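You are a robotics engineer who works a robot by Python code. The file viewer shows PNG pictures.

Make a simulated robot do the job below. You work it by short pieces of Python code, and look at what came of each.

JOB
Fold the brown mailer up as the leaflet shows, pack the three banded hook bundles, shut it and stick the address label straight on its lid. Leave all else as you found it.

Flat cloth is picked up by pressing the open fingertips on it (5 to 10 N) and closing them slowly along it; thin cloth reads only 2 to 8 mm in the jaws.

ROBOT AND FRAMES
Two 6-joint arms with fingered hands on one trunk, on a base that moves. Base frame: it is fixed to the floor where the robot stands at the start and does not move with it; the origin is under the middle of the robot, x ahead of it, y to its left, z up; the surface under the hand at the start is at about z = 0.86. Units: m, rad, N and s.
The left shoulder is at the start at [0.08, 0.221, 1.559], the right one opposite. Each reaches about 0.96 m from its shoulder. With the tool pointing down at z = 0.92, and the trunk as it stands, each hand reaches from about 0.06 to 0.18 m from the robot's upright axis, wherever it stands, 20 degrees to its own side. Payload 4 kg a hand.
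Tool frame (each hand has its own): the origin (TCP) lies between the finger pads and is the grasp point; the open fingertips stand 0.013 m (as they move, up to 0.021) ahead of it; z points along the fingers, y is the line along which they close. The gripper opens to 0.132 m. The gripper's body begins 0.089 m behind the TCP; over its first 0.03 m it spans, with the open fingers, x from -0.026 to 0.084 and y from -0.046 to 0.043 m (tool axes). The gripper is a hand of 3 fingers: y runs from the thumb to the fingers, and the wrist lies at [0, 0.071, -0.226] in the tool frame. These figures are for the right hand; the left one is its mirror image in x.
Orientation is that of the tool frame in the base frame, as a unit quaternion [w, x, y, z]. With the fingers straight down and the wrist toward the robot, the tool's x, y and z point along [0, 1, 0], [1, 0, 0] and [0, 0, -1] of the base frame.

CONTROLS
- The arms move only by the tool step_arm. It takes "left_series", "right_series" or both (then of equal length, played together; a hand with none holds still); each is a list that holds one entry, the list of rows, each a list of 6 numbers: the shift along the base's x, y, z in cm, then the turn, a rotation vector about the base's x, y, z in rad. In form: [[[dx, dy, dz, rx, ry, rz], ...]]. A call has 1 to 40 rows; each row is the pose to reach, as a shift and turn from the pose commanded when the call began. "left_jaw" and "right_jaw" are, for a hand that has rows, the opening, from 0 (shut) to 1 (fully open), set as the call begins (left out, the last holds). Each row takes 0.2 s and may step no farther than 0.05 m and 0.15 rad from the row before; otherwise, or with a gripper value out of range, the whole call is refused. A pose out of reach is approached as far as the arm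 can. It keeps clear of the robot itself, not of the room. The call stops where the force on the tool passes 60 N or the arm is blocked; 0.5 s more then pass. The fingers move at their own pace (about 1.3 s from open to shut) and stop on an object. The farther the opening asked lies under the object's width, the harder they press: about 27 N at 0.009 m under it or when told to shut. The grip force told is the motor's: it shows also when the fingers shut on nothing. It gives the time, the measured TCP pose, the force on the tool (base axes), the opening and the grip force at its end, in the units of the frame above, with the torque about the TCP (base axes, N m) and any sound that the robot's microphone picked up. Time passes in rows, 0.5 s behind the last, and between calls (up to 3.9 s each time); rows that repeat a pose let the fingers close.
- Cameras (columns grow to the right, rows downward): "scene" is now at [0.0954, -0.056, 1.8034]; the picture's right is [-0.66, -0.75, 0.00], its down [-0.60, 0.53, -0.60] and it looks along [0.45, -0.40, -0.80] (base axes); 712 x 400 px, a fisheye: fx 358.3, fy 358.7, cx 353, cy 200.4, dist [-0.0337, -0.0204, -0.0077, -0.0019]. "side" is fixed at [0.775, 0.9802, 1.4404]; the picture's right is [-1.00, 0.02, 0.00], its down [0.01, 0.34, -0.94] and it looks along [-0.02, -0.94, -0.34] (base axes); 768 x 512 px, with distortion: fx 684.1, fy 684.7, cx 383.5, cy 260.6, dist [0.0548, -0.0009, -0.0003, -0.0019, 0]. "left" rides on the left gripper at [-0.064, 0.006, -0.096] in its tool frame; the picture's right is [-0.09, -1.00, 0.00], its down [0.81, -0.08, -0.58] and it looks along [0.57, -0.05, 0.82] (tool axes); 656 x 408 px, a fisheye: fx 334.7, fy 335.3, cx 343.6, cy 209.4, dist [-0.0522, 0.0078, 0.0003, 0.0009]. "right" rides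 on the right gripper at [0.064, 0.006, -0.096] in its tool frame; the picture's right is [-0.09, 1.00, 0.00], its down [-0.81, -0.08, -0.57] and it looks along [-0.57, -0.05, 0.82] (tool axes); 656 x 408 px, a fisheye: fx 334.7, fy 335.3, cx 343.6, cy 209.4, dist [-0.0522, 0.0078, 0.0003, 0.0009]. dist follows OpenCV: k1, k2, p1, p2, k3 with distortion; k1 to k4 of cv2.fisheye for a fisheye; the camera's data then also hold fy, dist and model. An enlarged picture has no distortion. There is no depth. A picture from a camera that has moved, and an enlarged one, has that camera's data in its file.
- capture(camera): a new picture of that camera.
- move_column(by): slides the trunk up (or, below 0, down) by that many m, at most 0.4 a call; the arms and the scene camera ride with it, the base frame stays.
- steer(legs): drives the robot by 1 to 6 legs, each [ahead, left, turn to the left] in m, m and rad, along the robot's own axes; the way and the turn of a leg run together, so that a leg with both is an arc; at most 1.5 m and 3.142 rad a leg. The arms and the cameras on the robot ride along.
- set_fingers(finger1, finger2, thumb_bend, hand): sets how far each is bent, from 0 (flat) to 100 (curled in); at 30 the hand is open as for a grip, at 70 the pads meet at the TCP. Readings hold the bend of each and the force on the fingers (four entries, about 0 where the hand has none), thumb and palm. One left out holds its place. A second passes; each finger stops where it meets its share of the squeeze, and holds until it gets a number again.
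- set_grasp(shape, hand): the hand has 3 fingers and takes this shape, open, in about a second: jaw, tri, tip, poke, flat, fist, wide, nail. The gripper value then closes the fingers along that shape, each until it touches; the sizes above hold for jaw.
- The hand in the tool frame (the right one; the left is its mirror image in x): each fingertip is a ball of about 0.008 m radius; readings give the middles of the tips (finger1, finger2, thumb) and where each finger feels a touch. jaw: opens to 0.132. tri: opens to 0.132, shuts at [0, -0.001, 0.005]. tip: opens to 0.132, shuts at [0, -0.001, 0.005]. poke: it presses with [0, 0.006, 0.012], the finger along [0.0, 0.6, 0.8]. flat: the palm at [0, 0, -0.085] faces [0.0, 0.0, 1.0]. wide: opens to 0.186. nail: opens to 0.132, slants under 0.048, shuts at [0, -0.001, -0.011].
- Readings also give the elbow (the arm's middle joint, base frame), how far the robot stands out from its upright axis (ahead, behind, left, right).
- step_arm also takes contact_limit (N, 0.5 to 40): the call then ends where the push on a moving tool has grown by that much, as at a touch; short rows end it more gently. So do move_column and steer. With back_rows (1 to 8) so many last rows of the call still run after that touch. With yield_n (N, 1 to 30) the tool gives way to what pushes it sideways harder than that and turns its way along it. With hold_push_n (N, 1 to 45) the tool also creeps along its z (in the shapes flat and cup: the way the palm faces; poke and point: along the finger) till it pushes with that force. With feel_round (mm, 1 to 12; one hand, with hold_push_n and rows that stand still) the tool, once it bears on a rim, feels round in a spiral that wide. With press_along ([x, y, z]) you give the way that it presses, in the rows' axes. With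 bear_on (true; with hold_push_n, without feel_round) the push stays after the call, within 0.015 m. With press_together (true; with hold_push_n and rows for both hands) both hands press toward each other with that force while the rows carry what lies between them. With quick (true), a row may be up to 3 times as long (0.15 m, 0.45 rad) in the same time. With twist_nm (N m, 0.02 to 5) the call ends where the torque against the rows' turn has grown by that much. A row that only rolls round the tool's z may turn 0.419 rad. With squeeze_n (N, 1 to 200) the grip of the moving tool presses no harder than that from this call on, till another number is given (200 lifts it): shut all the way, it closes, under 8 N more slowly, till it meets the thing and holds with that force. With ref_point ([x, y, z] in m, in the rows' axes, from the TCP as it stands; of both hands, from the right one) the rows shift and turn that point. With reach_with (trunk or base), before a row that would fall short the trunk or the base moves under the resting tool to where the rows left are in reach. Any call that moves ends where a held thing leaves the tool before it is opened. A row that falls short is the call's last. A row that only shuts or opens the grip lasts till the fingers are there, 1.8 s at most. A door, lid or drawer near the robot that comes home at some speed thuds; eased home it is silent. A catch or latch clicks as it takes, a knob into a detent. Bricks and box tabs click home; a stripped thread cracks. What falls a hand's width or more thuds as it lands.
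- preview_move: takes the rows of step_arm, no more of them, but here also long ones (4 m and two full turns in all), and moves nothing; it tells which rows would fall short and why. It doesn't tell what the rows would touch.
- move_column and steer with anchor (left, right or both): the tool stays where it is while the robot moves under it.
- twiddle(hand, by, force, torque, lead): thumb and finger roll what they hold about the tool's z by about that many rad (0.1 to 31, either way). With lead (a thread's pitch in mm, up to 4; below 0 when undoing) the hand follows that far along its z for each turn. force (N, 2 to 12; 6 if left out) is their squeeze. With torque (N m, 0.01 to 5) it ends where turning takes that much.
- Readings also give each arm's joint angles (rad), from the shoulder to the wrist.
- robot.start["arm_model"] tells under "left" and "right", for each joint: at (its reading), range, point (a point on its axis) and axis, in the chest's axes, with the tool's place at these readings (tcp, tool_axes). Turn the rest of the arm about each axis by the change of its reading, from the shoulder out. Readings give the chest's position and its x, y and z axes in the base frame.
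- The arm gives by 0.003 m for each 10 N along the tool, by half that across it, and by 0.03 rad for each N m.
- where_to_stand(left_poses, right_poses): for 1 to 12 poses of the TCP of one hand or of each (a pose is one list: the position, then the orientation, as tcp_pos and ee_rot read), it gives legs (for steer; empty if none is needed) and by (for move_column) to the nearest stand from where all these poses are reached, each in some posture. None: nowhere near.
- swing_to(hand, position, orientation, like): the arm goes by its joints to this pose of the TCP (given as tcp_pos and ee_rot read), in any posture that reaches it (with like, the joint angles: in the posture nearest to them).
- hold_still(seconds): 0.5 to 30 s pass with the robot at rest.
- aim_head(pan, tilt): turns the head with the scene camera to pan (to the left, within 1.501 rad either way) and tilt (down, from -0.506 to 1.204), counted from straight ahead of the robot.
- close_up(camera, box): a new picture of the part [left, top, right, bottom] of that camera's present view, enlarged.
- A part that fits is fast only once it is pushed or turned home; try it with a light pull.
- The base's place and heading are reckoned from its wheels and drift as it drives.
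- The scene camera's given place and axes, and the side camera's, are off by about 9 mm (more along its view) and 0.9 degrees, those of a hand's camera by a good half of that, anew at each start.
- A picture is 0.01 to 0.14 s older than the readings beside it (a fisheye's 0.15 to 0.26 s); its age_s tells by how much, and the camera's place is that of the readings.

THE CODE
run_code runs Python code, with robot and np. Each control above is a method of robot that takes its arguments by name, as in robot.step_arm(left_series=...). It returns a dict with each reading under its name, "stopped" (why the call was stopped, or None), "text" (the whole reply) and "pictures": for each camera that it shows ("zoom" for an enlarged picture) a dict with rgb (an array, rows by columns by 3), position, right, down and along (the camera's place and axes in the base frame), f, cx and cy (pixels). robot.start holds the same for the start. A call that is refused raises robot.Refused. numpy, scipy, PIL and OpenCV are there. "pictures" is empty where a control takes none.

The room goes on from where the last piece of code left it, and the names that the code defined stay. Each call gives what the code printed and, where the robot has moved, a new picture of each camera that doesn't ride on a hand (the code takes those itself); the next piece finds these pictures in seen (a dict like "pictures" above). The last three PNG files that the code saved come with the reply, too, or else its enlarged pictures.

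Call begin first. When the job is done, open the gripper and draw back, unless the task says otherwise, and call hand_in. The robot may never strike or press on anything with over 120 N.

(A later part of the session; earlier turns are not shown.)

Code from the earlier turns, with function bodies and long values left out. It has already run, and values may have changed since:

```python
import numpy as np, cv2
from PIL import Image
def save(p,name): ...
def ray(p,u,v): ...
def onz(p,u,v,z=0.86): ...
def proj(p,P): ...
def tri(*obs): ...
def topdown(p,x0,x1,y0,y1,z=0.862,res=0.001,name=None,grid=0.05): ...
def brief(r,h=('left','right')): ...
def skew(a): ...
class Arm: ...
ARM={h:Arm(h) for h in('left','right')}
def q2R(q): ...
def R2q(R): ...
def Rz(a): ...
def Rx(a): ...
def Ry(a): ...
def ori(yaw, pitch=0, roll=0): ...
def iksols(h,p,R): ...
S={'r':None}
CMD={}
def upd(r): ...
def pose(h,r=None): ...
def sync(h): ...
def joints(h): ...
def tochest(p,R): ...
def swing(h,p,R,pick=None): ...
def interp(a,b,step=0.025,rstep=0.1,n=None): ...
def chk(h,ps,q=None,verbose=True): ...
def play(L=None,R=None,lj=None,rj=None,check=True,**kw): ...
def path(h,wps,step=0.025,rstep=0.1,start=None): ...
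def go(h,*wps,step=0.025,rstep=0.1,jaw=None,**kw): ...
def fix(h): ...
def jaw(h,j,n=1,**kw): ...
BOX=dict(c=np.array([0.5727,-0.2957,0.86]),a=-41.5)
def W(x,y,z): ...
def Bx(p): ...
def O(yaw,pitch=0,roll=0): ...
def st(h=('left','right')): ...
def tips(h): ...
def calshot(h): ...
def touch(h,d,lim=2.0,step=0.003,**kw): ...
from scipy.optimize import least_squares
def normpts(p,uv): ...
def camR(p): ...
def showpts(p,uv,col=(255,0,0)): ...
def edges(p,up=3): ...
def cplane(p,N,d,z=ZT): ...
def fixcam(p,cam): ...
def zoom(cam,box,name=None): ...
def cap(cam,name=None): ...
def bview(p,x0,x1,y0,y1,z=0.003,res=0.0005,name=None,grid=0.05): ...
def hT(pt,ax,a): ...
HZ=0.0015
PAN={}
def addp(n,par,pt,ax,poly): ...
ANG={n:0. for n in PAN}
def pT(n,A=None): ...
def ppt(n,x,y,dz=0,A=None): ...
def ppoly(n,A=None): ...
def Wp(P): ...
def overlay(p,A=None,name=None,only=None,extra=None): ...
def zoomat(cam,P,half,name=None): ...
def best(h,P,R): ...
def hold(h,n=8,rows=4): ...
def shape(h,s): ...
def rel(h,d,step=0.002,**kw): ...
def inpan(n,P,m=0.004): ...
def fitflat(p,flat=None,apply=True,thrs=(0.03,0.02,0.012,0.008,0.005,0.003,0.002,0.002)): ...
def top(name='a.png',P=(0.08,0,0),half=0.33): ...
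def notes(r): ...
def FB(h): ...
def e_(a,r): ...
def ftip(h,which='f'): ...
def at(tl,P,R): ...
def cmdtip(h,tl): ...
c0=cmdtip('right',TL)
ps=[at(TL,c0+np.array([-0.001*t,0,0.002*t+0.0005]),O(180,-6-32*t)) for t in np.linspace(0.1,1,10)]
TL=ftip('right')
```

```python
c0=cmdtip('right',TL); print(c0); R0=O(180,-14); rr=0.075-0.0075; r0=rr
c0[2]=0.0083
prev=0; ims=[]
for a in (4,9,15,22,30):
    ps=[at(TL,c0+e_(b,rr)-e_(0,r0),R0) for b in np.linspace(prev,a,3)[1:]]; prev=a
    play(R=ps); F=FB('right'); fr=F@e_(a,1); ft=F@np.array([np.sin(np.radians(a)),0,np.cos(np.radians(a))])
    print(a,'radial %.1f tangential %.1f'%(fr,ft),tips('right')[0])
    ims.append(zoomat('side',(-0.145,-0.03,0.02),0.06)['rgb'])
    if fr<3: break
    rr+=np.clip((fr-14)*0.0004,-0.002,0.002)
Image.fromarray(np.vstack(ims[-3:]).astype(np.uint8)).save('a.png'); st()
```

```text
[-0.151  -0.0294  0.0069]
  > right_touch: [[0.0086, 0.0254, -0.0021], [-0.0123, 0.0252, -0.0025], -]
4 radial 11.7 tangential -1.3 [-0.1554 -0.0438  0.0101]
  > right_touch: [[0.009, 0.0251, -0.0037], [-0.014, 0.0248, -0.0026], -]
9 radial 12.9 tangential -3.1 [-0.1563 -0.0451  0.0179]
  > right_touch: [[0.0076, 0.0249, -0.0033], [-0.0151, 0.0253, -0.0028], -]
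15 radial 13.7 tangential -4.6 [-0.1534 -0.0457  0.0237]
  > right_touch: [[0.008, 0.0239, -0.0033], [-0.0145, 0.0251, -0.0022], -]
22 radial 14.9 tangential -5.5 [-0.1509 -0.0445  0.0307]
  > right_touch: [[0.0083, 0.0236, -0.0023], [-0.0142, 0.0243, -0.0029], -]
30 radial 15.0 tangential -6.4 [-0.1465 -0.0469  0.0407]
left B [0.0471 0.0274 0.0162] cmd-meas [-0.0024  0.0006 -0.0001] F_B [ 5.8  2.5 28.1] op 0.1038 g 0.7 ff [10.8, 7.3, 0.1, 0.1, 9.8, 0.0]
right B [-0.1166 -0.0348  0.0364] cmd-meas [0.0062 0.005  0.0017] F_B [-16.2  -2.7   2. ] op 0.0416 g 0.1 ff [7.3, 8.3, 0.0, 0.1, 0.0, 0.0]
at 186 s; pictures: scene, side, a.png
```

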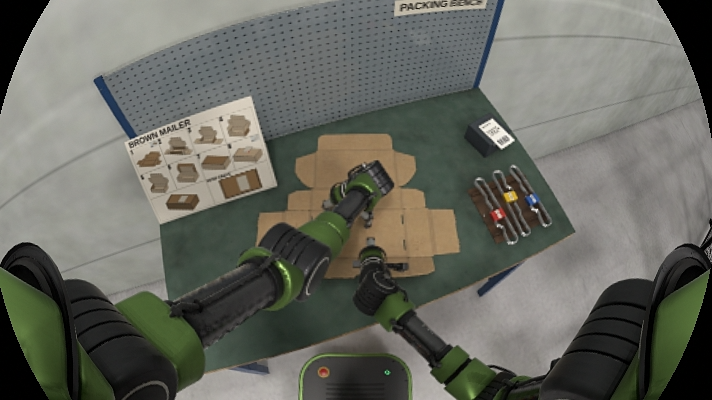

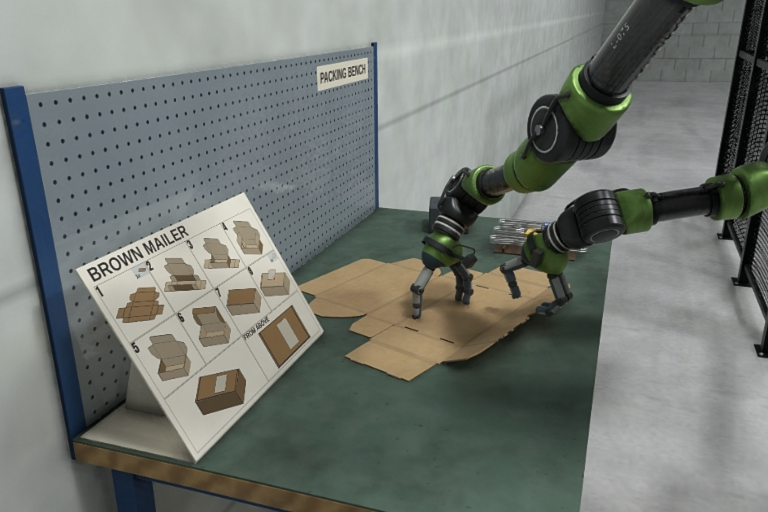

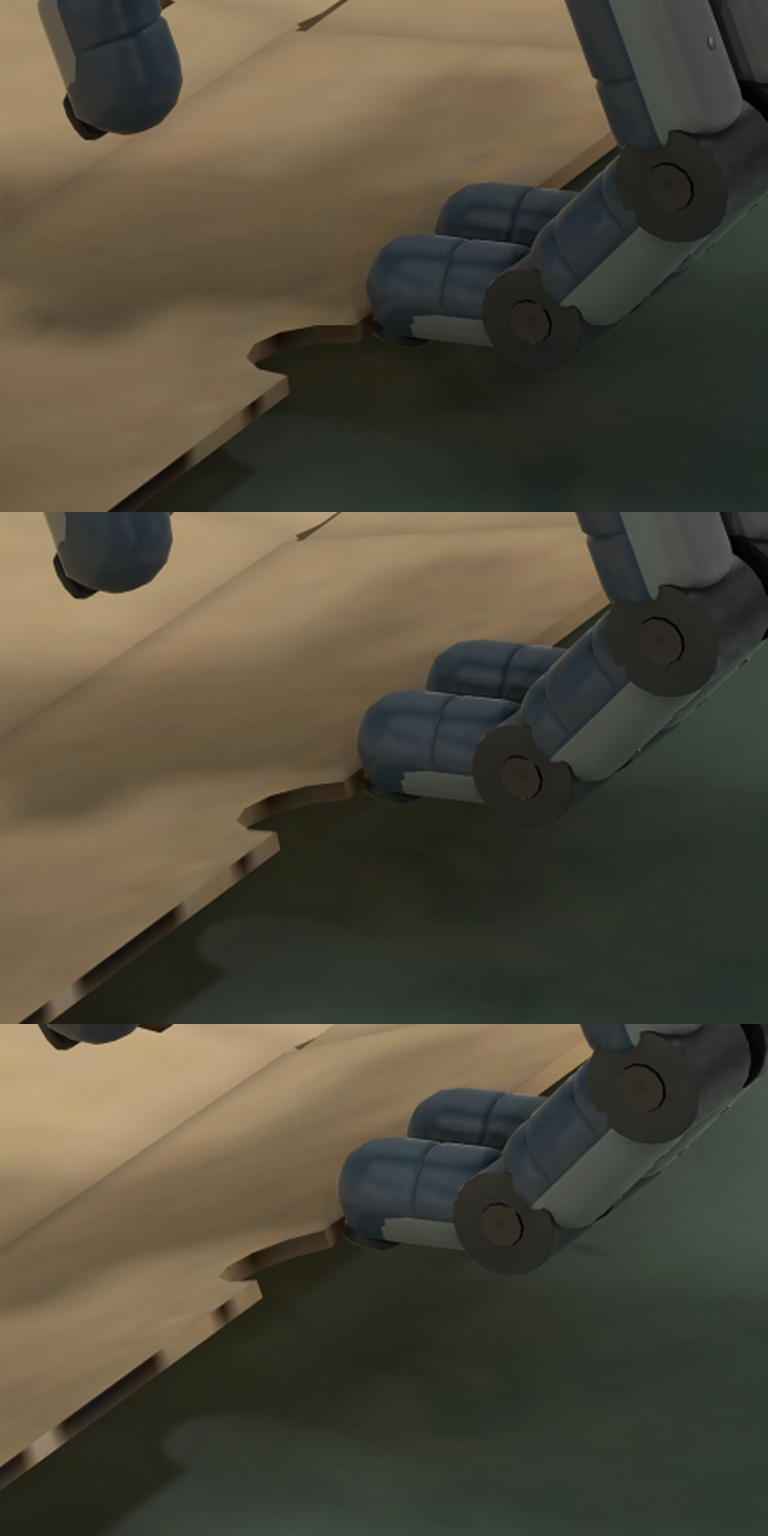

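```python
ims=[]
for a in (38,47,57,66):
    ps=[at(TL,c0+e_(b,rr)-e_(0,r0),R0) for b in np.linspace(prev,a,3)[1:]]; prev=a
    play(R=ps); F=FB('right'); b=a-4; fr=F@e_(b,1); ft=F@np.array([np.sin(np.radians(b)),0,np.cos(np.radians(b))])
    print(a,'radial %.1f tangential %.1f'%(fr,ft),tips('right')[0])
    ims.append(zoomat('side',(-0.125,-0.03,0.05),0.07)['rgb'])
    if fr<3: break
    rr+=np.clip((fr-14)*0.0004,-0.002,0.002)
Image.fromarray(np.vstack(ims[-3:]).astype(np.uint8)).save('a.png'); st()
```

```text
> right_touch: [[0.0089, 0.0237, -0.0031], [-0.0131, 0.0243, -0.0028], -]
38 radial 17.4 tangential -6.9 [-0.1419 -0.0449  0.049 ]
  > right_touch: [[0.0092, 0.0217, -0.0041], [-0.0139, 0.0219, -0.0042], -]
47 radial 14.1 tangential -4.8 [-0.1329 -0.0459  0.0631]
  > right_touch: [[0.0097, 0.0226, -0.0037], [-0.0127, 0.0231, -0.003], -]
57 radial 15.7 tangential -4.7 [-0.1254 -0.045   0.0685]
  > right_touch: [[0.011, 0.0239, -0.0021], [-0.0119, 0.0241, -0.0025], -]
66 radial 14.6 tangential -4.2 [-0.1151 -0.0451  0.0736]
left B [0.0471 0.0274 0.0161] cmd-meas [-0.0024  0.0006  0.    ] F_B [ 6.4  1.3 28.5] op 0.1038 g 0.7 ff [10.5, 7.9, 0.0, 0.0, 9.8, 0.0]
right B [-0.0855 -0.033   0.0699] cmd-meas [ 0.0046  0.0032 -0.002 ] F_B [-10.5  -2.   10.9] op 0.0415 g 0.0 ff [7.7, 7.0, 0.1, 0.0, 0.0, 0.0]
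at 190 s; pictures: scene, side, a.png
```

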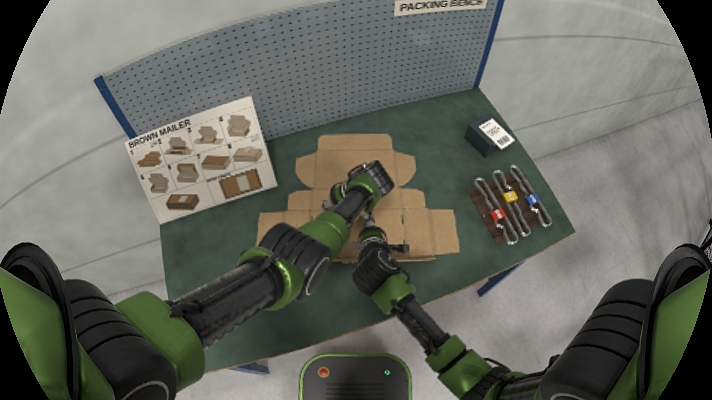

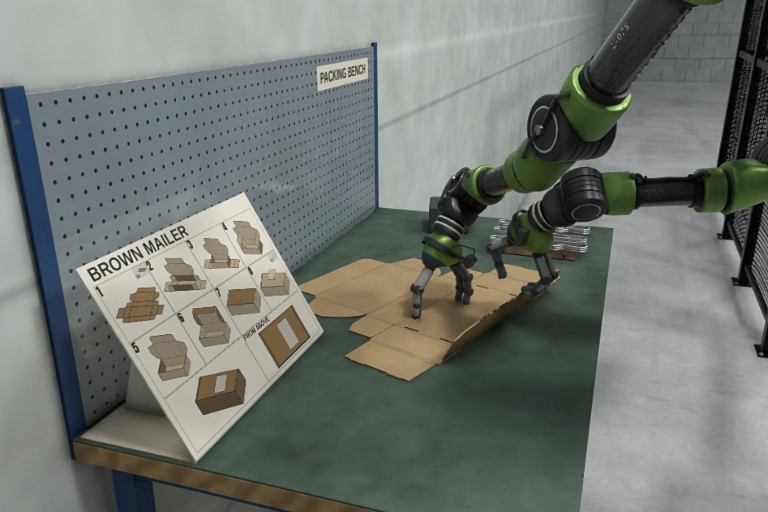

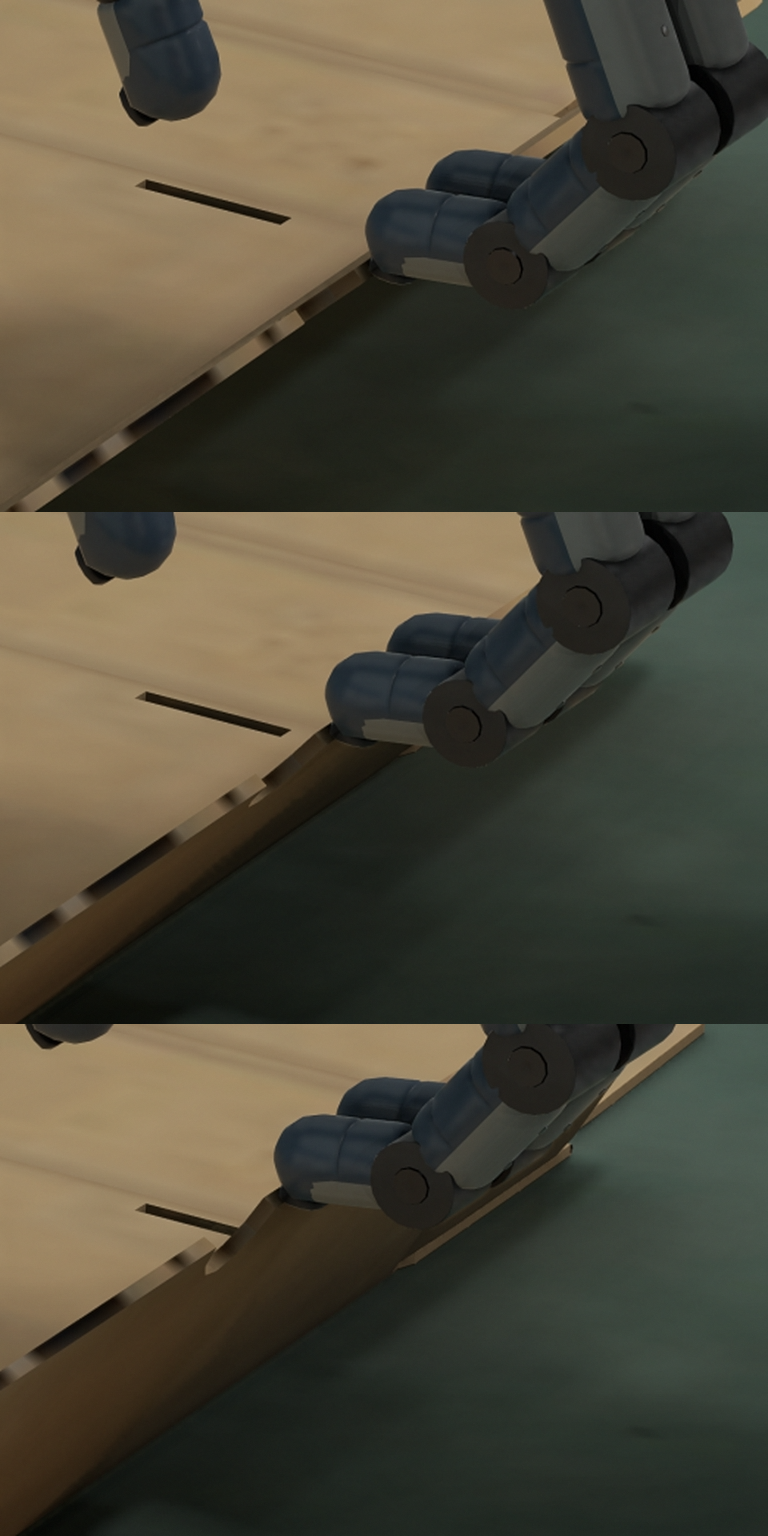

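```python
rel('right',[-0.012,0,0.006],step=0.006); rel('right',[-0.045,0,0.0],step=0.012); st('right')
def pick_angle(p,n,xy,uv,A=None,lo=-30,hi=200):
    A=dict(A or ANG); best_=(9e9,0)
    for a in np.arange(lo,hi,0.5):
        A[n]=a; d=np.linalg.norm(proj(p,Wp(ppt(xy[0],xy[1],xy[2],0,A)))[0]-uv)
        best_=min(best_,(d,a))
    return best_
p=top(); fitflat(p,[n for n in PAN if n not in('F','eFL','eFR')],thrs=(0.01,0.006,0.004,0.003,0.002,0.002))
ps_=zoomat('side',(-0.08,0.1,0.03),0.15); ANG['F']=30; overlay(ps_,name='a.png',only=['F','eFL','base'])
upd(robot.hold_still(seconds=5)); ps2=zoomat('side',(-0.08,0.1,0.03),0.15,'b.png')
```

```text
right B [-0.1381 -0.0319  0.0722] cmd-meas [0.0003 0.0022 0.0017] F_B [ 0.1  0.2 -1.1] op 0.0411 g 0.0 ff [0.0, 0.0, 0.0, 0.0, 0.0, 0.0]
fit: shift [ 0.0026 -0.001 ] turn 0.66 inliers 0.78 rms 0.0002
at 197 s; pictures: scene, side, a.png, b.png
```

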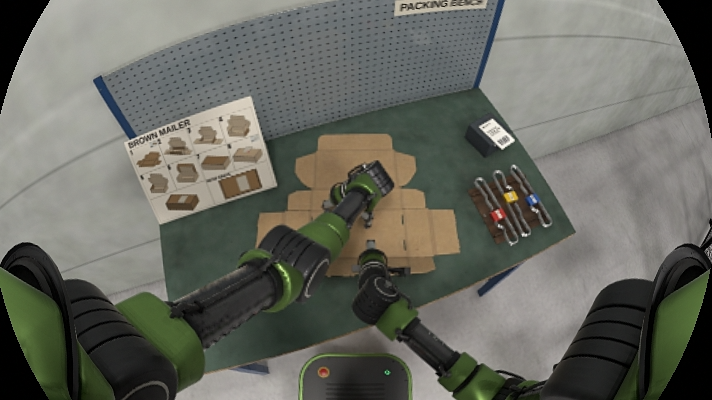

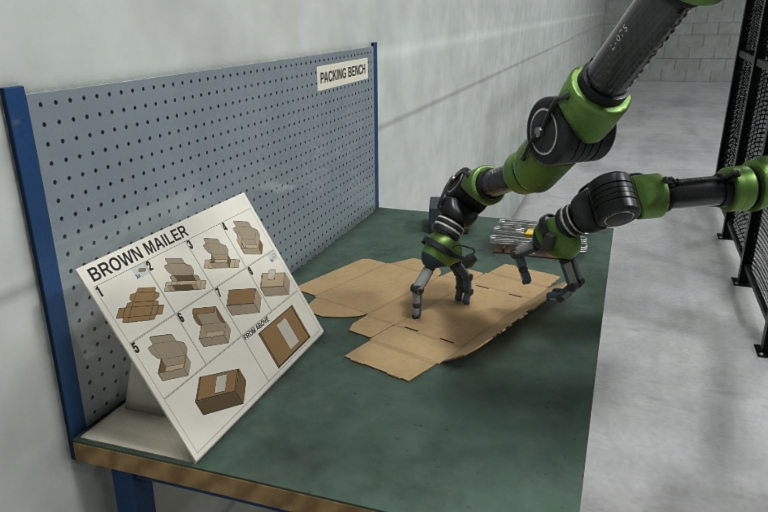

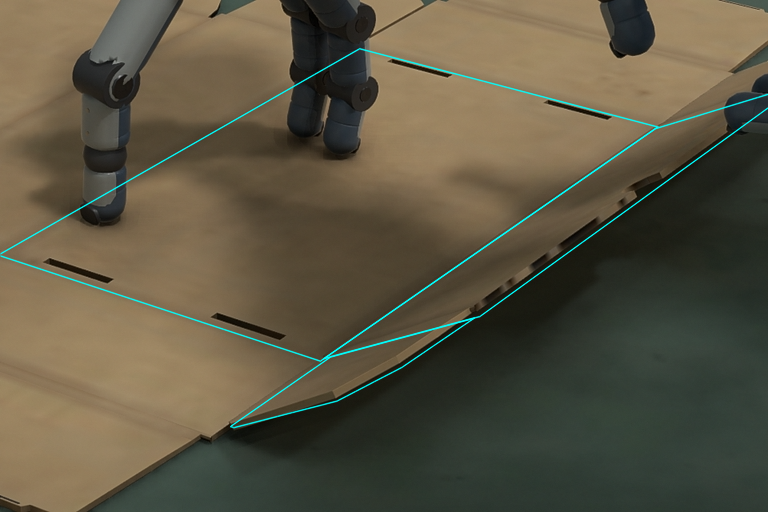

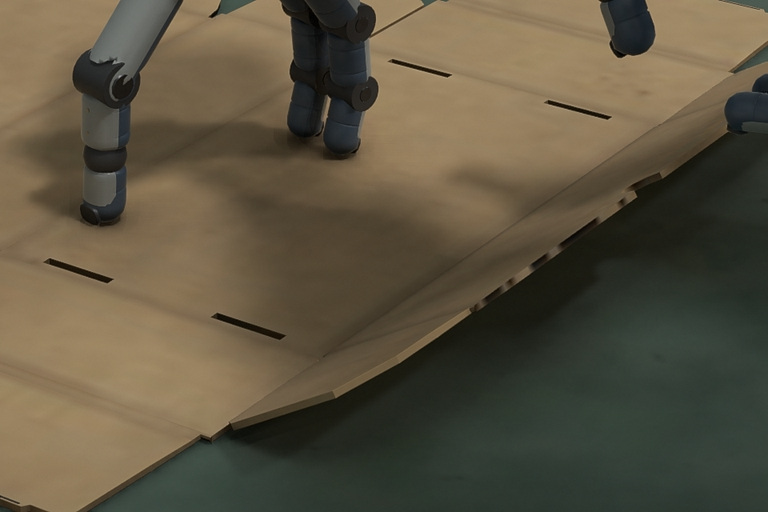

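```python
ANG['F']=32
sync('left'); rel('left',[0,0,0.03],step=0.01)
go('left',(W(0.035,0.085,0.04),O(-135)),jaw=0.3); fix('left'); touch('left',[0,0,-0.03]); hold('left',22,rows=6); st('left')
def fpt(a,r,y,off=0.0095):   # ball centre outside the front wall
    a=np.radians(a); return np.array([-0.0765-r*np.cos(a)-off*np.sin(a),y,0.0015+r*np.sin(a)-off*np.cos(a)])
R0=O(180,-10); y=-0.065
go('right',at(TL,(-0.175,y,0.07),R0),at(TL,(-0.17,y,0.022),R0),step=0.015); fix('right')
go('right',at(TL,fpt(29,0.060,y),R0),step=0.008); st('right'); print(tips('right'))
prev=29
for a in (50,70,90,105,122):
    ps=[at(TL,fpt(b,0.060,y),R0) for b in np.linspace(prev,a,5)[1:]]; prev=a
    play(R=ps); F=FB('right'); fr=F@e_(a,1); ft=F@np.array([np.sin(np.radians(a)),0,np.cos(np.radians(a))])
    print(a,'radial %.1f tangential %.1f'%(fr,ft),tips('right')[0])
    if np.linalg.norm(F)>15: break
st()
ps_=zoomat('side',(-0.06,0.05,0.05),0.17); ANG['F']=120; overlay(ps_,name='a.png',only=['F','eFL','base']);
```

```text
STOP stopped in row 9 (left hand): the force on the tool changed by as much as was asked; the commanded pose now lies on the row's line, as far along as the tool got
left B [0.0355 0.0831 0.0181] cmd-meas [0. 0. 0.] F_B [-7.4  2.5 23.4] op 0.0398 g 0.1 ff [7.5, 6.7, 0.0, 0.0, 9.0, 0.0]
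  > right_touch: [-, -, [0.0023, -0.0271, -0.0034]]
  > right_touch: [[0.0123, 0.0243, -0.0168], -, -]
right B [-0.1015 -0.062   0.0173] cmd-meas [-0.0017 -0.0034 -0.0005] F_B [-0.3 -0.5  0.4] op 0.0403 g 0.0 ff [0.3, 0.1, 0.0, 0.1, 0.1, 0.1]
[[-0.1308 -0.0742  0.0228]
 [-0.1305 -0.0494  0.0217]
 [-0.0749 -0.062   0.0347]]
  > right_touch: [[0.0116, 0.025, -0.0143], [-0.0127, 0.0233, -0.0137], -]
50 radial -1.8 tangential -3.2 [-0.1218 -0.076   0.039 ]
  > right_touch: [[0.0112, 0.0231, -0.0133], [-0.0121, 0.0229, -0.0132], -]
70 radial -3.1 tangential -4.5 [-0.1059 -0.077   0.0524]
  > right_touch: [[0.011, 0.022, -0.0107], [-0.0118, 0.0229, -0.0115], -]
90 radial -2.9 tangential -3.9 [-0.0862 -0.0761  0.0611]
  > right_touch: [[0.0109, 0.021, -0.0097], [-0.0124, 0.0229, -0.0073], -]
105 radial -1.5 tangential -5.1 [-0.0684 -0.0781  0.0611]
  > right_touch: [-, [-0.0163, 0.0251, -0.0025], -]
122 radial -0.5 tangential -5.1 [-0.0506 -0.0771  0.0557]
left B [0.0399 0.0814 0.0167] cmd-meas [-0.0045  0.0017  0.0014] F_B [ 1.1 -0.6 20.9] op 0.0392 g 0.4 ff [5.9, 3.8, 0.0, 0.0, 11.5, 0.0]
right B [-0.0217 -0.0654  0.0508] cmd-meas [-0.0007  0.      0.0011] F_B [-4.6  0.1  2.3] op 0.0404 g 0.0 ff [0.2, 5.1, 0.1, 0.0, 0.0, 0.0]
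at 216 s; pictures: scene, side, a.png
```

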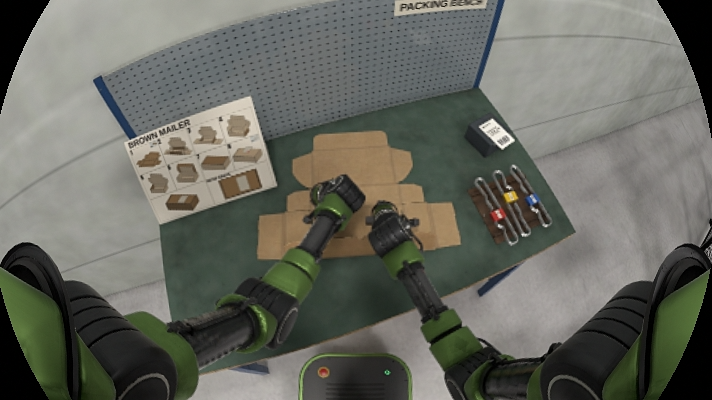

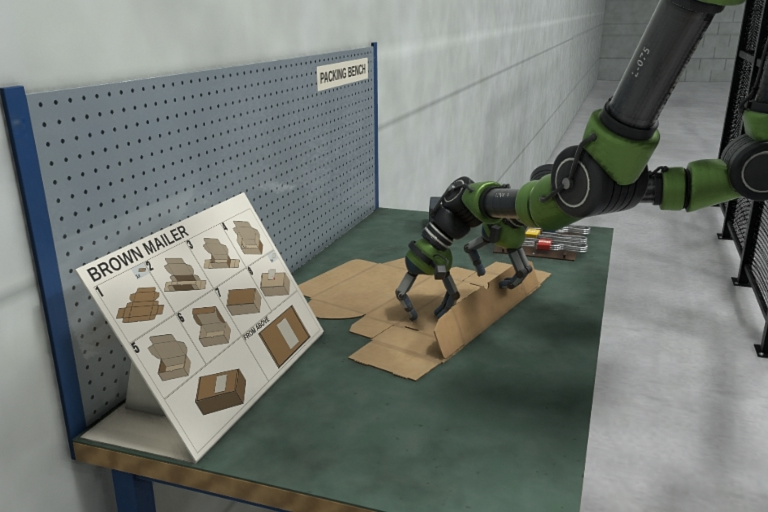

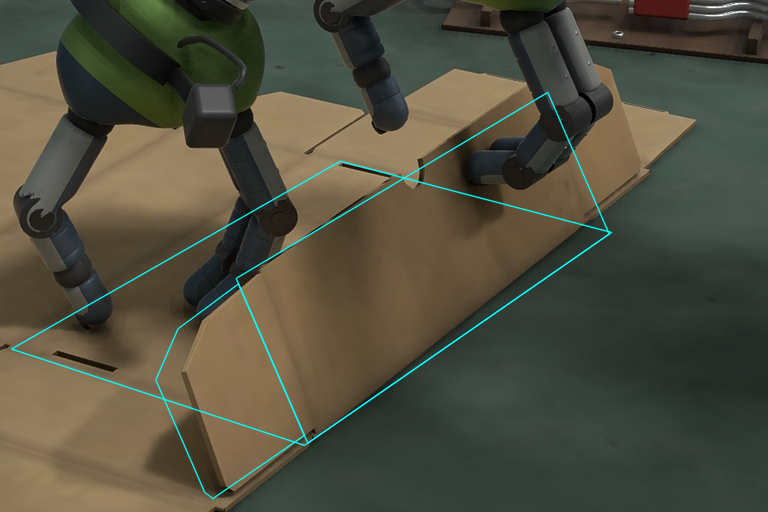

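```python
go('right',at(TL,fpt(100,0.06,y),R0),at(TL,fpt(75,0.062,y),R0),at(TL,(-0.135,y,0.075),R0),at(TL,(-0.14,y,0.13),R0),step=0.012); st('right')
go('right',(W(-0.13,-0.22,0.16),O(150,-5)))
sync('left'); rel('left',[0,0,0.02],step=0.01); go('left',(W(0.02,0.11,0.12),None),(W(-0.1,0.26,0.18),O(-135)))
p=top(); fitflat(p,[n for n in PAN if n not in('F','eFL','eFR')]); ANG['F']=80; overlay(p,name='b.png')
ps_=zoomat('side',(-0.06,0.05,0.05),0.17); overlay(ps_,name='a.png',only=['F','eFL','base']);
```

```text
right B [-0.1092 -0.0648  0.1239] cmd-meas [-0.0004 -0.0006  0.0006] F_B [ 0.2  0.  -0.8] op 0.0398 g 0.0 ff [0.0, 0.0, 0.1, 0.1, 0.0, 0.0]
  > stopped in row 2 (left hand): the held thing left the tool; the commanded pose is now the measured one
STOP stopped in row 2 (left hand): the held thing left the tool; the commanded pose is now the measured one
fit: shift [ 0.008  -0.0039] turn 3.29 inliers 0.74 rms 0.0003
at 227 s; pictures: scene, side, b.png, a.png
```

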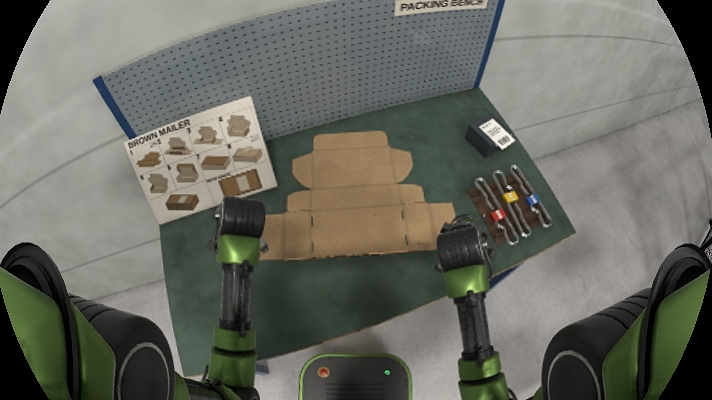

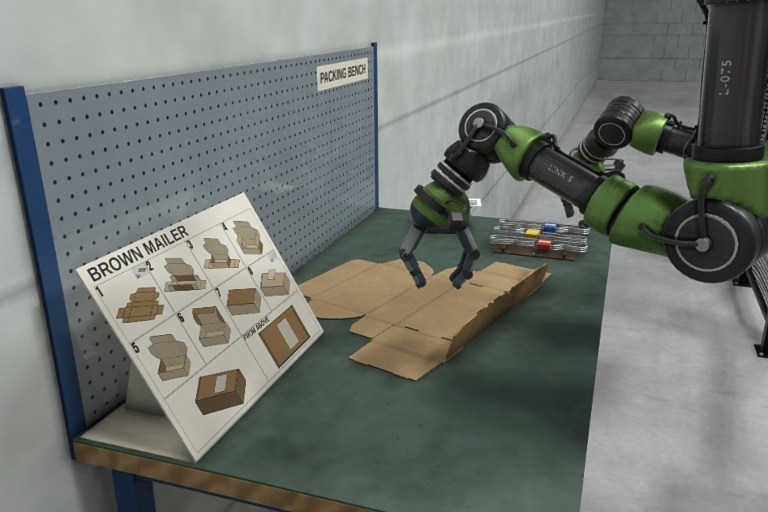

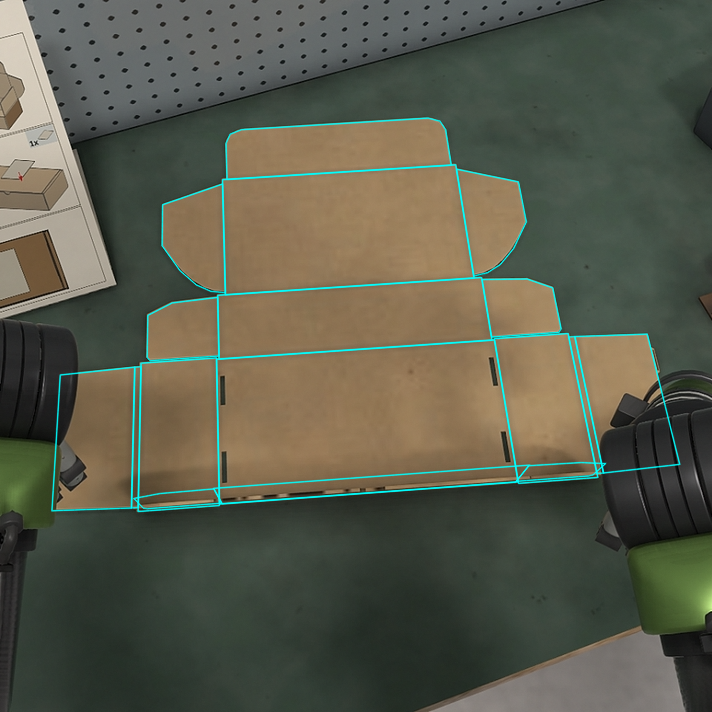

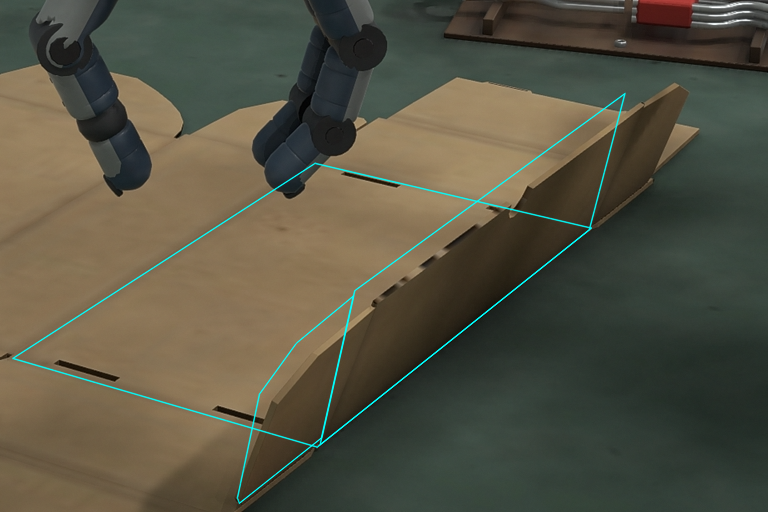

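```python
ANG['F']=70
from scipy.optimize import fsolve
FB0=np.array([0.028,-0.082]); TB0=np.array([-0.031,-0.082]); FL=(0.048,0.030,0.017); THL=(0.048,0.047)
def dv(a): return np.array([np.sin(a),np.cos(a)])
def fchain(t):
    def f(x): return FB0+FL[0]*dv(x[0])+FL[1]*dv(x[0]-x[1])+FL[2]*dv(x[0]-2*x[1])-t
    x=least_squares(f,[0.6,0.6],bounds=([-1.5,0],[1.6,1.8])).x
    a=FB0+FL[0]*dv(x[0]); return [FB0,a,a+FL[1]*dv(x[0]-x[1]),np.array(t)]
def tchain(t):
    def f(x): return TB0+THL[0]*dv(x[0])+THL[1]*dv(x[0]+x[1])-t
    x=least_squares(f,[-0.6,0.8],bounds=([-1.6,0],[1.5,2.2])).x
    return [TB0,TB0+THL[0]*dv(x[0]),np.array(t)]
def seg(a,b,r,tag,d=0.005):
    n=max(2,int(np.linalg.norm(np.array(a)-b)/max(d,r*0.4))+1); return [(np.r_[p,r],tag) for p in np.linspace(np.array(a,float),np.array(b,float),n)]
_HC={}
def handsph(h,ft):
    key=(h,tuple(np.round(np.ravel(ft),4)))
    if key in _HC: return _HC[key]
    s=1 if h=='right' else -1; out=[]; ft=np.array(ft)
    for i in(0,1):
        c_=[np.r_[ft[i,0],p] for p in fchain(ft[i,1:])]
        out+=seg(c_[0],c_[1],0.010,'f_prox')+seg(c_[1],c_[2],0.009,'f_mid')+seg(c_[2],c_[3],0.008,'f_tip')
    c_=[np.r_[ft[2,0],p] for p in tchain(ft[2,1:])]; m=c_[2]+(c_[1]-c_[2])*0.35
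    out+=seg(c_[0],c_[1],0.011,'t_prox')+seg(c_[1],m,0.009,'t_mid')+seg(m,c_[2],0.008,'t_tip')
    out+=seg([0,-0.02,-0.113],[0,0.02,-0.113],0.029,'body')+seg([0,0,-0.135],[0,0.026,-0.172],0.036,'body')+seg([0,0.026,-0.172],[0,0.071,-0.226],0.04,'wrist')
    out+=seg([s*0.04,0.006,-0.12],[s*0.068,0.006,-0.103],0.017,'cam')+seg([-s*0.038,0,-0.105],[-s*0.038,0,-0.135],0.011,'box')
    _HC[key]=(np.array([o[0] for o in out]),np.array([o[1] for o in out])); return _HC[key]
def spheres(h,ps=None,ft=None,q=None,arm=True):
    p,R=ps or pose(h); ft=S['r'][h+'_fingertips'] if ft is None else ft
    sp,tg=handsph(h,ft); sp=np.c_[sp[:,:3]@R.T+p,sp[:,3]]
    if arm:
        if q is None: q,_=ARM[h].ik(*tochest(p,R),joints(h))
        _,_,P,A=ARM[h].fk(q,True); C=np.array(S['r']['chest axes']).T; P=P@C.T+np.array(S['r']['chest position']); A=A@C.T
        ex=seg(P[4]-0.02*A[4],P[4]+0.02*A[4],0.048,'wj')+seg(P[4],P[3],0.045,'fore')+seg(P[3],P[2],0.06,'elbow')+seg(P[2],P[1],0.06,'upper')
        sp=np.vstack([sp,[e[0] for e in ex]]); tg=np.r_[tg,[e[1] for e in ex]]
    return sp,tg
def drawsph(im,p,sp,col=(255,0,255)):
    ok=((sp[:,:3]-p['position'])@p['along'])>0.03; sp=sp[ok]; m=np.zeros(im.shape[:2],np.uint8)
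    for (u,v),s_ in zip(proj(p,sp[:,:3]),sp):
        if abs(u)<5000 and abs(v)<5000: cv2.circle(m,(int(u),int(v)),int(s_[3]*p['f']/((s_[:3]-p['position'])@p['along'])),1,-1)
    cs,_=cv2.findContours(m,cv2.RETR_LIST,cv2.CHAIN_APPROX_NONE); cv2.drawContours(im,cs,-1,col,1); return im
def pdist(P,n,A=None):
    T=pT(n,A); L=(P-T[:3,3])@T[:3,:3]; poly=PAN[n][3][:,:2]; a=poly; b=np.roll(poly,-1,0); e=b-a
    w=L[:,None,:2]-a[None]; t=np.clip((w*e).sum(2)/(e*e).sum(1),0,1); d=np.linalg.norm(w-t[...,None]*e,axis=2).min(1)
    cr=e[None,:,0]*w[...,1]-e[None,:,1]*w[...,0]; ins=(cr>=-1e-7).all(1)|(cr<=1e-7).all(1); d[ins]=0
    return np.sqrt(d*d+np.maximum(np.abs(L[:,2]-HZ)-0.0015,0)**2)
def clear(sp,tg,A=None,skip=(),show=0.012,table=True):
    P=(sp[:,:3]-BOX['c'])@Rz(BOX['a']); out={}
    for n in PAN:
        if n in skip: continue
        d=pdist(P,n,A)-sp[:,3]
        for t_ in set(tg[d<show]): out[(n,str(t_))]=round(float(d[tg==t_].min())*1000)
    if table:
        d=P[:,2]-sp[:,3]
        for t_ in set(tg[d<show]): out[('table',str(t_))]=round(float(d[tg==t_].min())*1000)
    return out
def between(a,b):
    d=np.linalg.norm(a[0][:,None,:3]-b[0][None,:,:3],axis=2)-a[0][:,None,3]-b[0][None,:,3]; i,j=np.unravel_index(d.argmin(),d.shape); return round(float(d[i,j])*1000),str(a[1][i]),str(b[1][j])
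go('right',(W(-0.16,-0.1,0.14),O(160,-5)))
ims=[]
for h in('left','right'):
    p=zoomat('side',Bx(pose(h)[0])+[0,0,0.1],0.24); im=np.asarray(p['rgb']).astype(np.uint8).copy(); ims.append(drawsph(im,p,spheres(h)[0]))
Image.fromarray(np.vstack(ims)).save('a.png')
p=zoom('scene',[150,100,560,400]); im=np.asarray(p['rgb']).astype(np.uint8).copy()
for h in('left','right'): drawsph(im,p,spheres(h)[0])
Image.fromarray(im).save('b.png')
```

```text
at 229 s; pictures: scene, side, a.png, b.png
```

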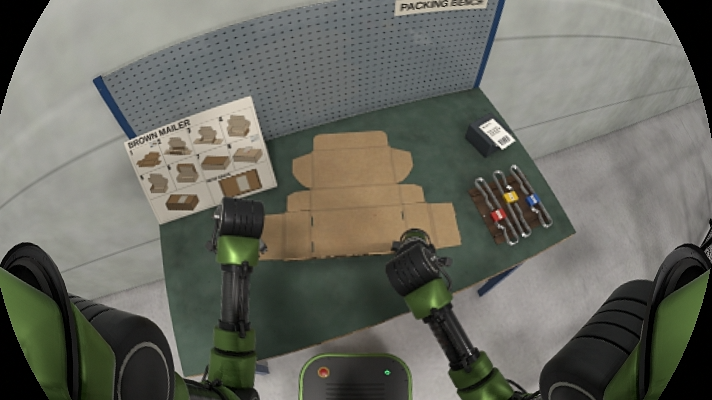

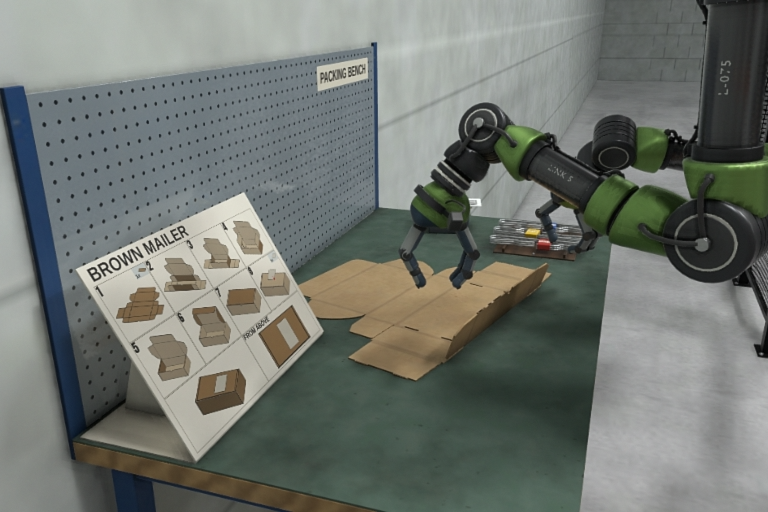

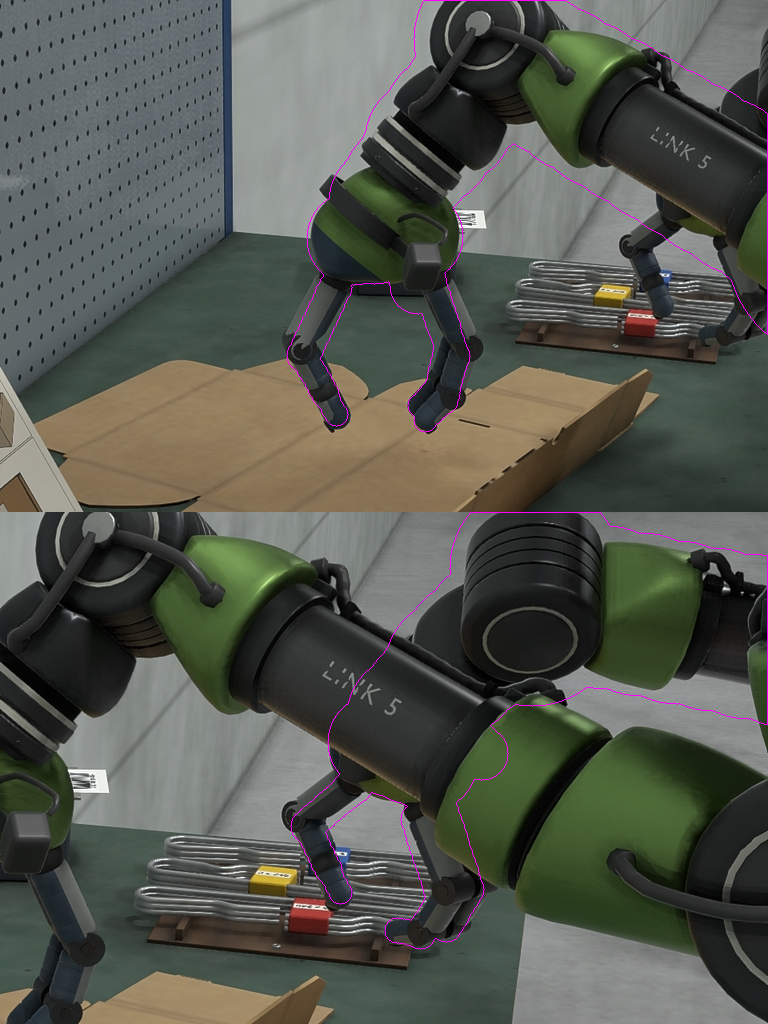

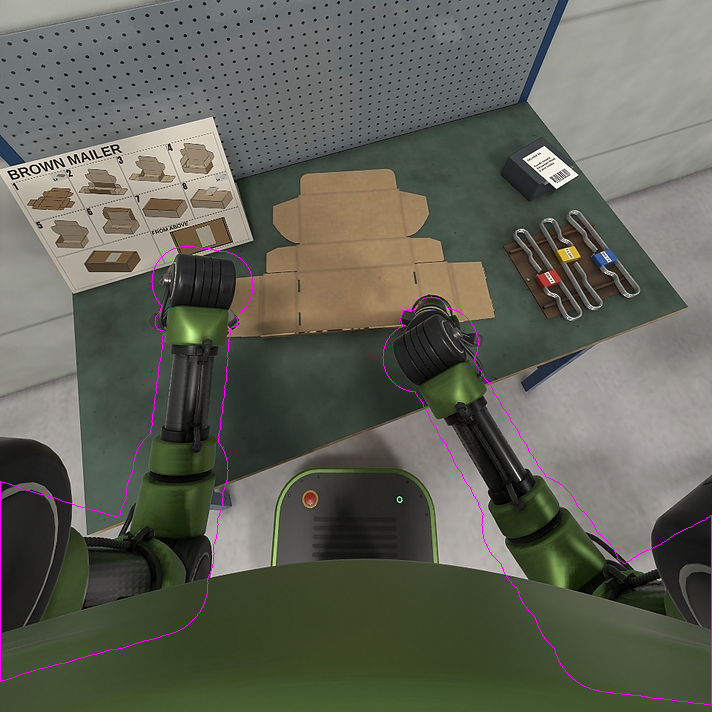

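```python
sd0=fixcam(robot.start['pictures']['side'],'side'); sc0=fixcam(robot.start['pictures']['scene'],'scene')
LEAF=[]
for a,b in [((197,461),(134,238)),((324,333),(237,205)),((245,192),(213,121)),((77,268),(103,160))]:
    X,e=tri((sd0,*a),(sc0,*b)); LEAF.append(X); print(X,e)
LEAF=np.array(LEAF)
pz=p
PEG=[onz(pz,*uv,0.86) for uv in[(245,183),(525,101)]]; EDGE=[onz(pz,*uv,0.86) for uv in[(250,457),(685,308)]]; print('peg',PEG,'edge',EDGE)
RACK=np.array([onz(pz,*uv,0.885) for uv in[(498,232),(585,205),(645,292),(550,325)]]); DISP=np.array([onz(pz,*uv,z) for uv,z in[((501,172),.86),((540,138),.93),((579,176),.93),((533,201),.86)]])
print(RACK,DISP)
def polyd(P,poly):
    a=poly;b=np.roll(poly,-1,0);e=b-a;w=P[:,None,:2]-a[None];t=np.clip((w*e).sum(2)/(e*e).sum(1),0,1);d=np.linalg.norm(w-t[...,None]*e,axis=2).min(1)
    cr=e[None,:,0]*w[...,1]-e[None,:,1]*w[...,0]; d[(cr>=0).all(1)|(cr<=0).all(1)]=0; return d
def envd(P):
    u=LEAF[1]-LEAF[0];u/=np.linalg.norm(u);n=np.cross(u,LEAF[3]-LEAF[0]);n/=np.linalg.norm(n);v=np.cross(n,u);M=np.stack([u,v,n],1)
    L=(P-LEAF[0])@M; o={'leaflet':np.hypot(polyd(L,((LEAF-LEAF[0])@M)[:,:2]),L[:,2])}
    t=(PEG[1]-PEG[0])[:2];t/=np.linalg.norm(t);nn=np.array([t[1],-t[0]]); nn*=np.sign(-PEG[0][:2]@nn); o['peg']=(P[:,:2]-PEG[0][:2])@nn
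    o['rack']=np.hypot(polyd(P,RACK[:,:2]),np.maximum(P[:,2]-0.915,0)); o['disp']=np.hypot(polyd(P,DISP[:,:2]),np.maximum(P[:,2]-0.95,0)); return o
def sim(h,ps,As=None,ft=None,q=None,other=True,show=0.012,skip=(),table=True,verbose=True):
    q=joints(h) if q is None else q; res={}; mm=9; o='left' if h=='right' else 'right'
    osp=spheres(o) if other is True else other; bw=(999,)
    for i,(p,R) in enumerate(ps):
        q,e=ARM[h].ik(*tochest(p,R),q); mm=min(mm,ARM[h].margin(q))
        if e>1.5e-3: print('IK FAIL row',i,'of',len(ps),q); return None
        f=ft[i] if (ft is not None and np.ndim(ft)==3) else ft
        sp,tg=spheres(h,(p,R),f,q); A=As[i] if isinstance(As,list) else As
        c_=clear(sp,tg,A,skip,show,table)
        for k,d in envd(sp[:,:3]).items():
            d=d-sp[:,3]; j=d.argmin()
            if d[j]<0.03: c_[(k,str(tg[j]))]=round(float(d[j])*1000)
        for k,v in c_.items():
            if k not in res or v<res[k][0]: res[k]=(v,i)
        if osp: bw=min(bw,between((sp,tg),osp)+(i,))
    if verbose: print(h,'n',len(ps),'margin %.2f'%mm,'other',bw,'|',' '.join('%s/%s:%d@%d'%(k+v) for k,v in sorted(res.items())))
    return q
def AA(**k): A=dict(ANG); A.update(k); return A
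FT={'nail31':np.array(S['r']['right_fingertips']),'jaw70':np.array([[0.012,0.0535,0.006],[-0.012,0.0535,0.006],[0,-0.0545,0.0047]]),'jaw100':np.array([[0.012,0.074,0.005],[-0.012,0.074,0.005],[0,-0.075,0.004]]),'shut':np.array([[0.012,0.0024,0.004],[-0.012,0.0024,0.004],[0,0,0.001]])}
ql=best('left',(0.035,0.06,0.017),O(100)); print(ql)
hp=(W(0.035,0.06,0.017),O(100)); lsp=spheres('left',hp,FT['jaw70'],ql)
sim('left',[hp],AA(F=140),FT['jaw70'],ql,other=None)
angs=np.linspace(68,142,10); y=-0.035
sim('right',[at(TL,fpt(a,0.06,y),O(180,-14)) for a in angs],[AA(F=a) for a in angs],other=lsp);
```

```text
[1.0194 0.1821 0.8658] [0.0003443672418795265, 0.0003443672418796412]
[ 0.8726 -0.2047  0.8657] [0.002019301794181216, 0.0020193017941812315]
[ 1.01   -0.2615  1.1259] [0.0002804307344005377, 0.00028043073440067663]
[1.1589 0.1307 1.1284] [0.001669505543748128, 0.0016695055437476213]
peg [array([ 1.0365, -0.2955,  0.86  ]), array([ 0.7551, -1.0969,  0.86  ])] edge [array([0.4747, 0.0696, 0.86  ]), array([ 0.0995, -0.8455,  0.86  ])]
[[ 0.4977 -0.6655  0.885 ]
 [ 0.4103 -0.8901  0.885 ]
 [ 0.1818 -0.7916  0.885 ]
 [ 0.27   -0.5684  0.885 ]] [[ 0.6238 -0.8351  0.86  ]
 [ 0.6066 -0.9382  0.93  ]
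 [ 0.4654 -0.9097  0.93  ]
 [ 0.5079 -0.8236  0.86  ]]
[-0.2063  0.3215  1.0258  0.6984 -1.1051  1.7883]
left n 1 margin 0.90 other (999,) | base/f_tip:0@0 base/t_tip:1@0 table/f_tip:3@0 table/t_tip:4@0
right n 10 margin 0.55 other (25, 't_mid', 't_prox', 9) | F/f_mid:8@9 F/f_tip:-2@0
at 229 s; pictures: none, as the robot has not moved
```

```python
go('left',(W(-0.16,0.24,0.2),None))
swing('left',W(-0.14,0.2,0.2),O(125))
go('left',(W(0.0,0.08,0.14),O(110)),(W(0.035,0.06,0.035),O(100)),jaw=0.7); fix('left'); touch('left',[0,0,-0.03]); hold('left',26,rows=6); st('left')
R0=O(180,-14)
ps=path('right',[at(TL,(-0.14,y,0.11),R0),at(TL,(-0.135,y,0.05),R0),at(TL,fpt(66,0.06,y),R0)],step=0.015); sim('right',ps); play(R=ps); fix('right')
prev=66
for a in (95,115,130,142):
    ps=[at(TL,fpt(b,0.060,y),R0) for b in np.linspace(prev,a,5)[1:]]; prev=a
    play(R=ps); F=FB('right'); fr=F@e_(a,1); ft=F@np.array([np.sin(np.radians(a)),0,np.cos(np.radians(a))])
    print(a,'radial %.1f tangential %.1f'%(fr,ft),tips('right')[0])
    if np.linalg.norm(F)>15: break
st()
ps_=zoomat('side',(-0.06,0.1,0.04),0.14); overlay(ps_,AA(F=140),name='a.png',only=['F','eFL','base']);
```

```text
left q [ 0.059 -0.304  2.267  0.546 -1.511  2.302] err [ 0.0008 -0.001  -0.0013]
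STOP stopped in row 8 (left hand): the force on the tool changed by as much as was asked; the commanded pose now lies on the row's line, as far along as the tool got
left B [0.0338 0.0593 0.0161] cmd-meas [0. 0. 0.] F_B [-5.8  0.1 26.4] op 0.0919 g 0.2 ff [10.1, 10.0, 0.0, 0.1, 6.5, 0.0]
right n 13 margin 0.50 other (62, 't_prox', 'body', 12) | F/f_tip:2@12 F/t_tip:10@10
  > right_touch: [[0.0117, 0.0226, -0.0084], [-0.0111, 0.0227, -0.008], -]
95 radial -1.7 tangential -2.6 [-0.0816 -0.0488  0.0621]
  > right_touch: [[0.0113, 0.0248, -0.0024], [-0.0121, 0.0253, -0.002], -]
115 radial -2.3 tangential -5.2 [-0.0595 -0.0482  0.0577]
  > right_touch: [[0.0119, 0.0248, -0.0017], [-0.0117, 0.0236, -0.0036], -]
130 radial -3.4 tangential -5.3 [-0.0473 -0.0462  0.0547]
  > right_touch: [[0.0093, 0.024, -0.0032], [-0.0125, 0.0251, -0.0023], -]
142 radial -2.6 tangential -8.9 [-0.0367 -0.0494  0.0497]
left B [0.0357 0.0603 0.0165] cmd-meas [-0.0019 -0.001  -0.0004] F_B [-0.9 -0.4 25. ] op 0.0907 g 0.1 ff [7.2, 9.2, 0.0, 0.0, 8.8, 0.0]
right B [-0.0073 -0.0372  0.0458] cmd-meas [ 0.0029  0.0018 -0.0033] F_B [-7.5  1.   5.4] op 0.0407 g 0.0 ff [4.8, 4.5, 0.0, 0.0, 0.0, 0.0]
at 253 s; pictures: scene, side, a.png
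```

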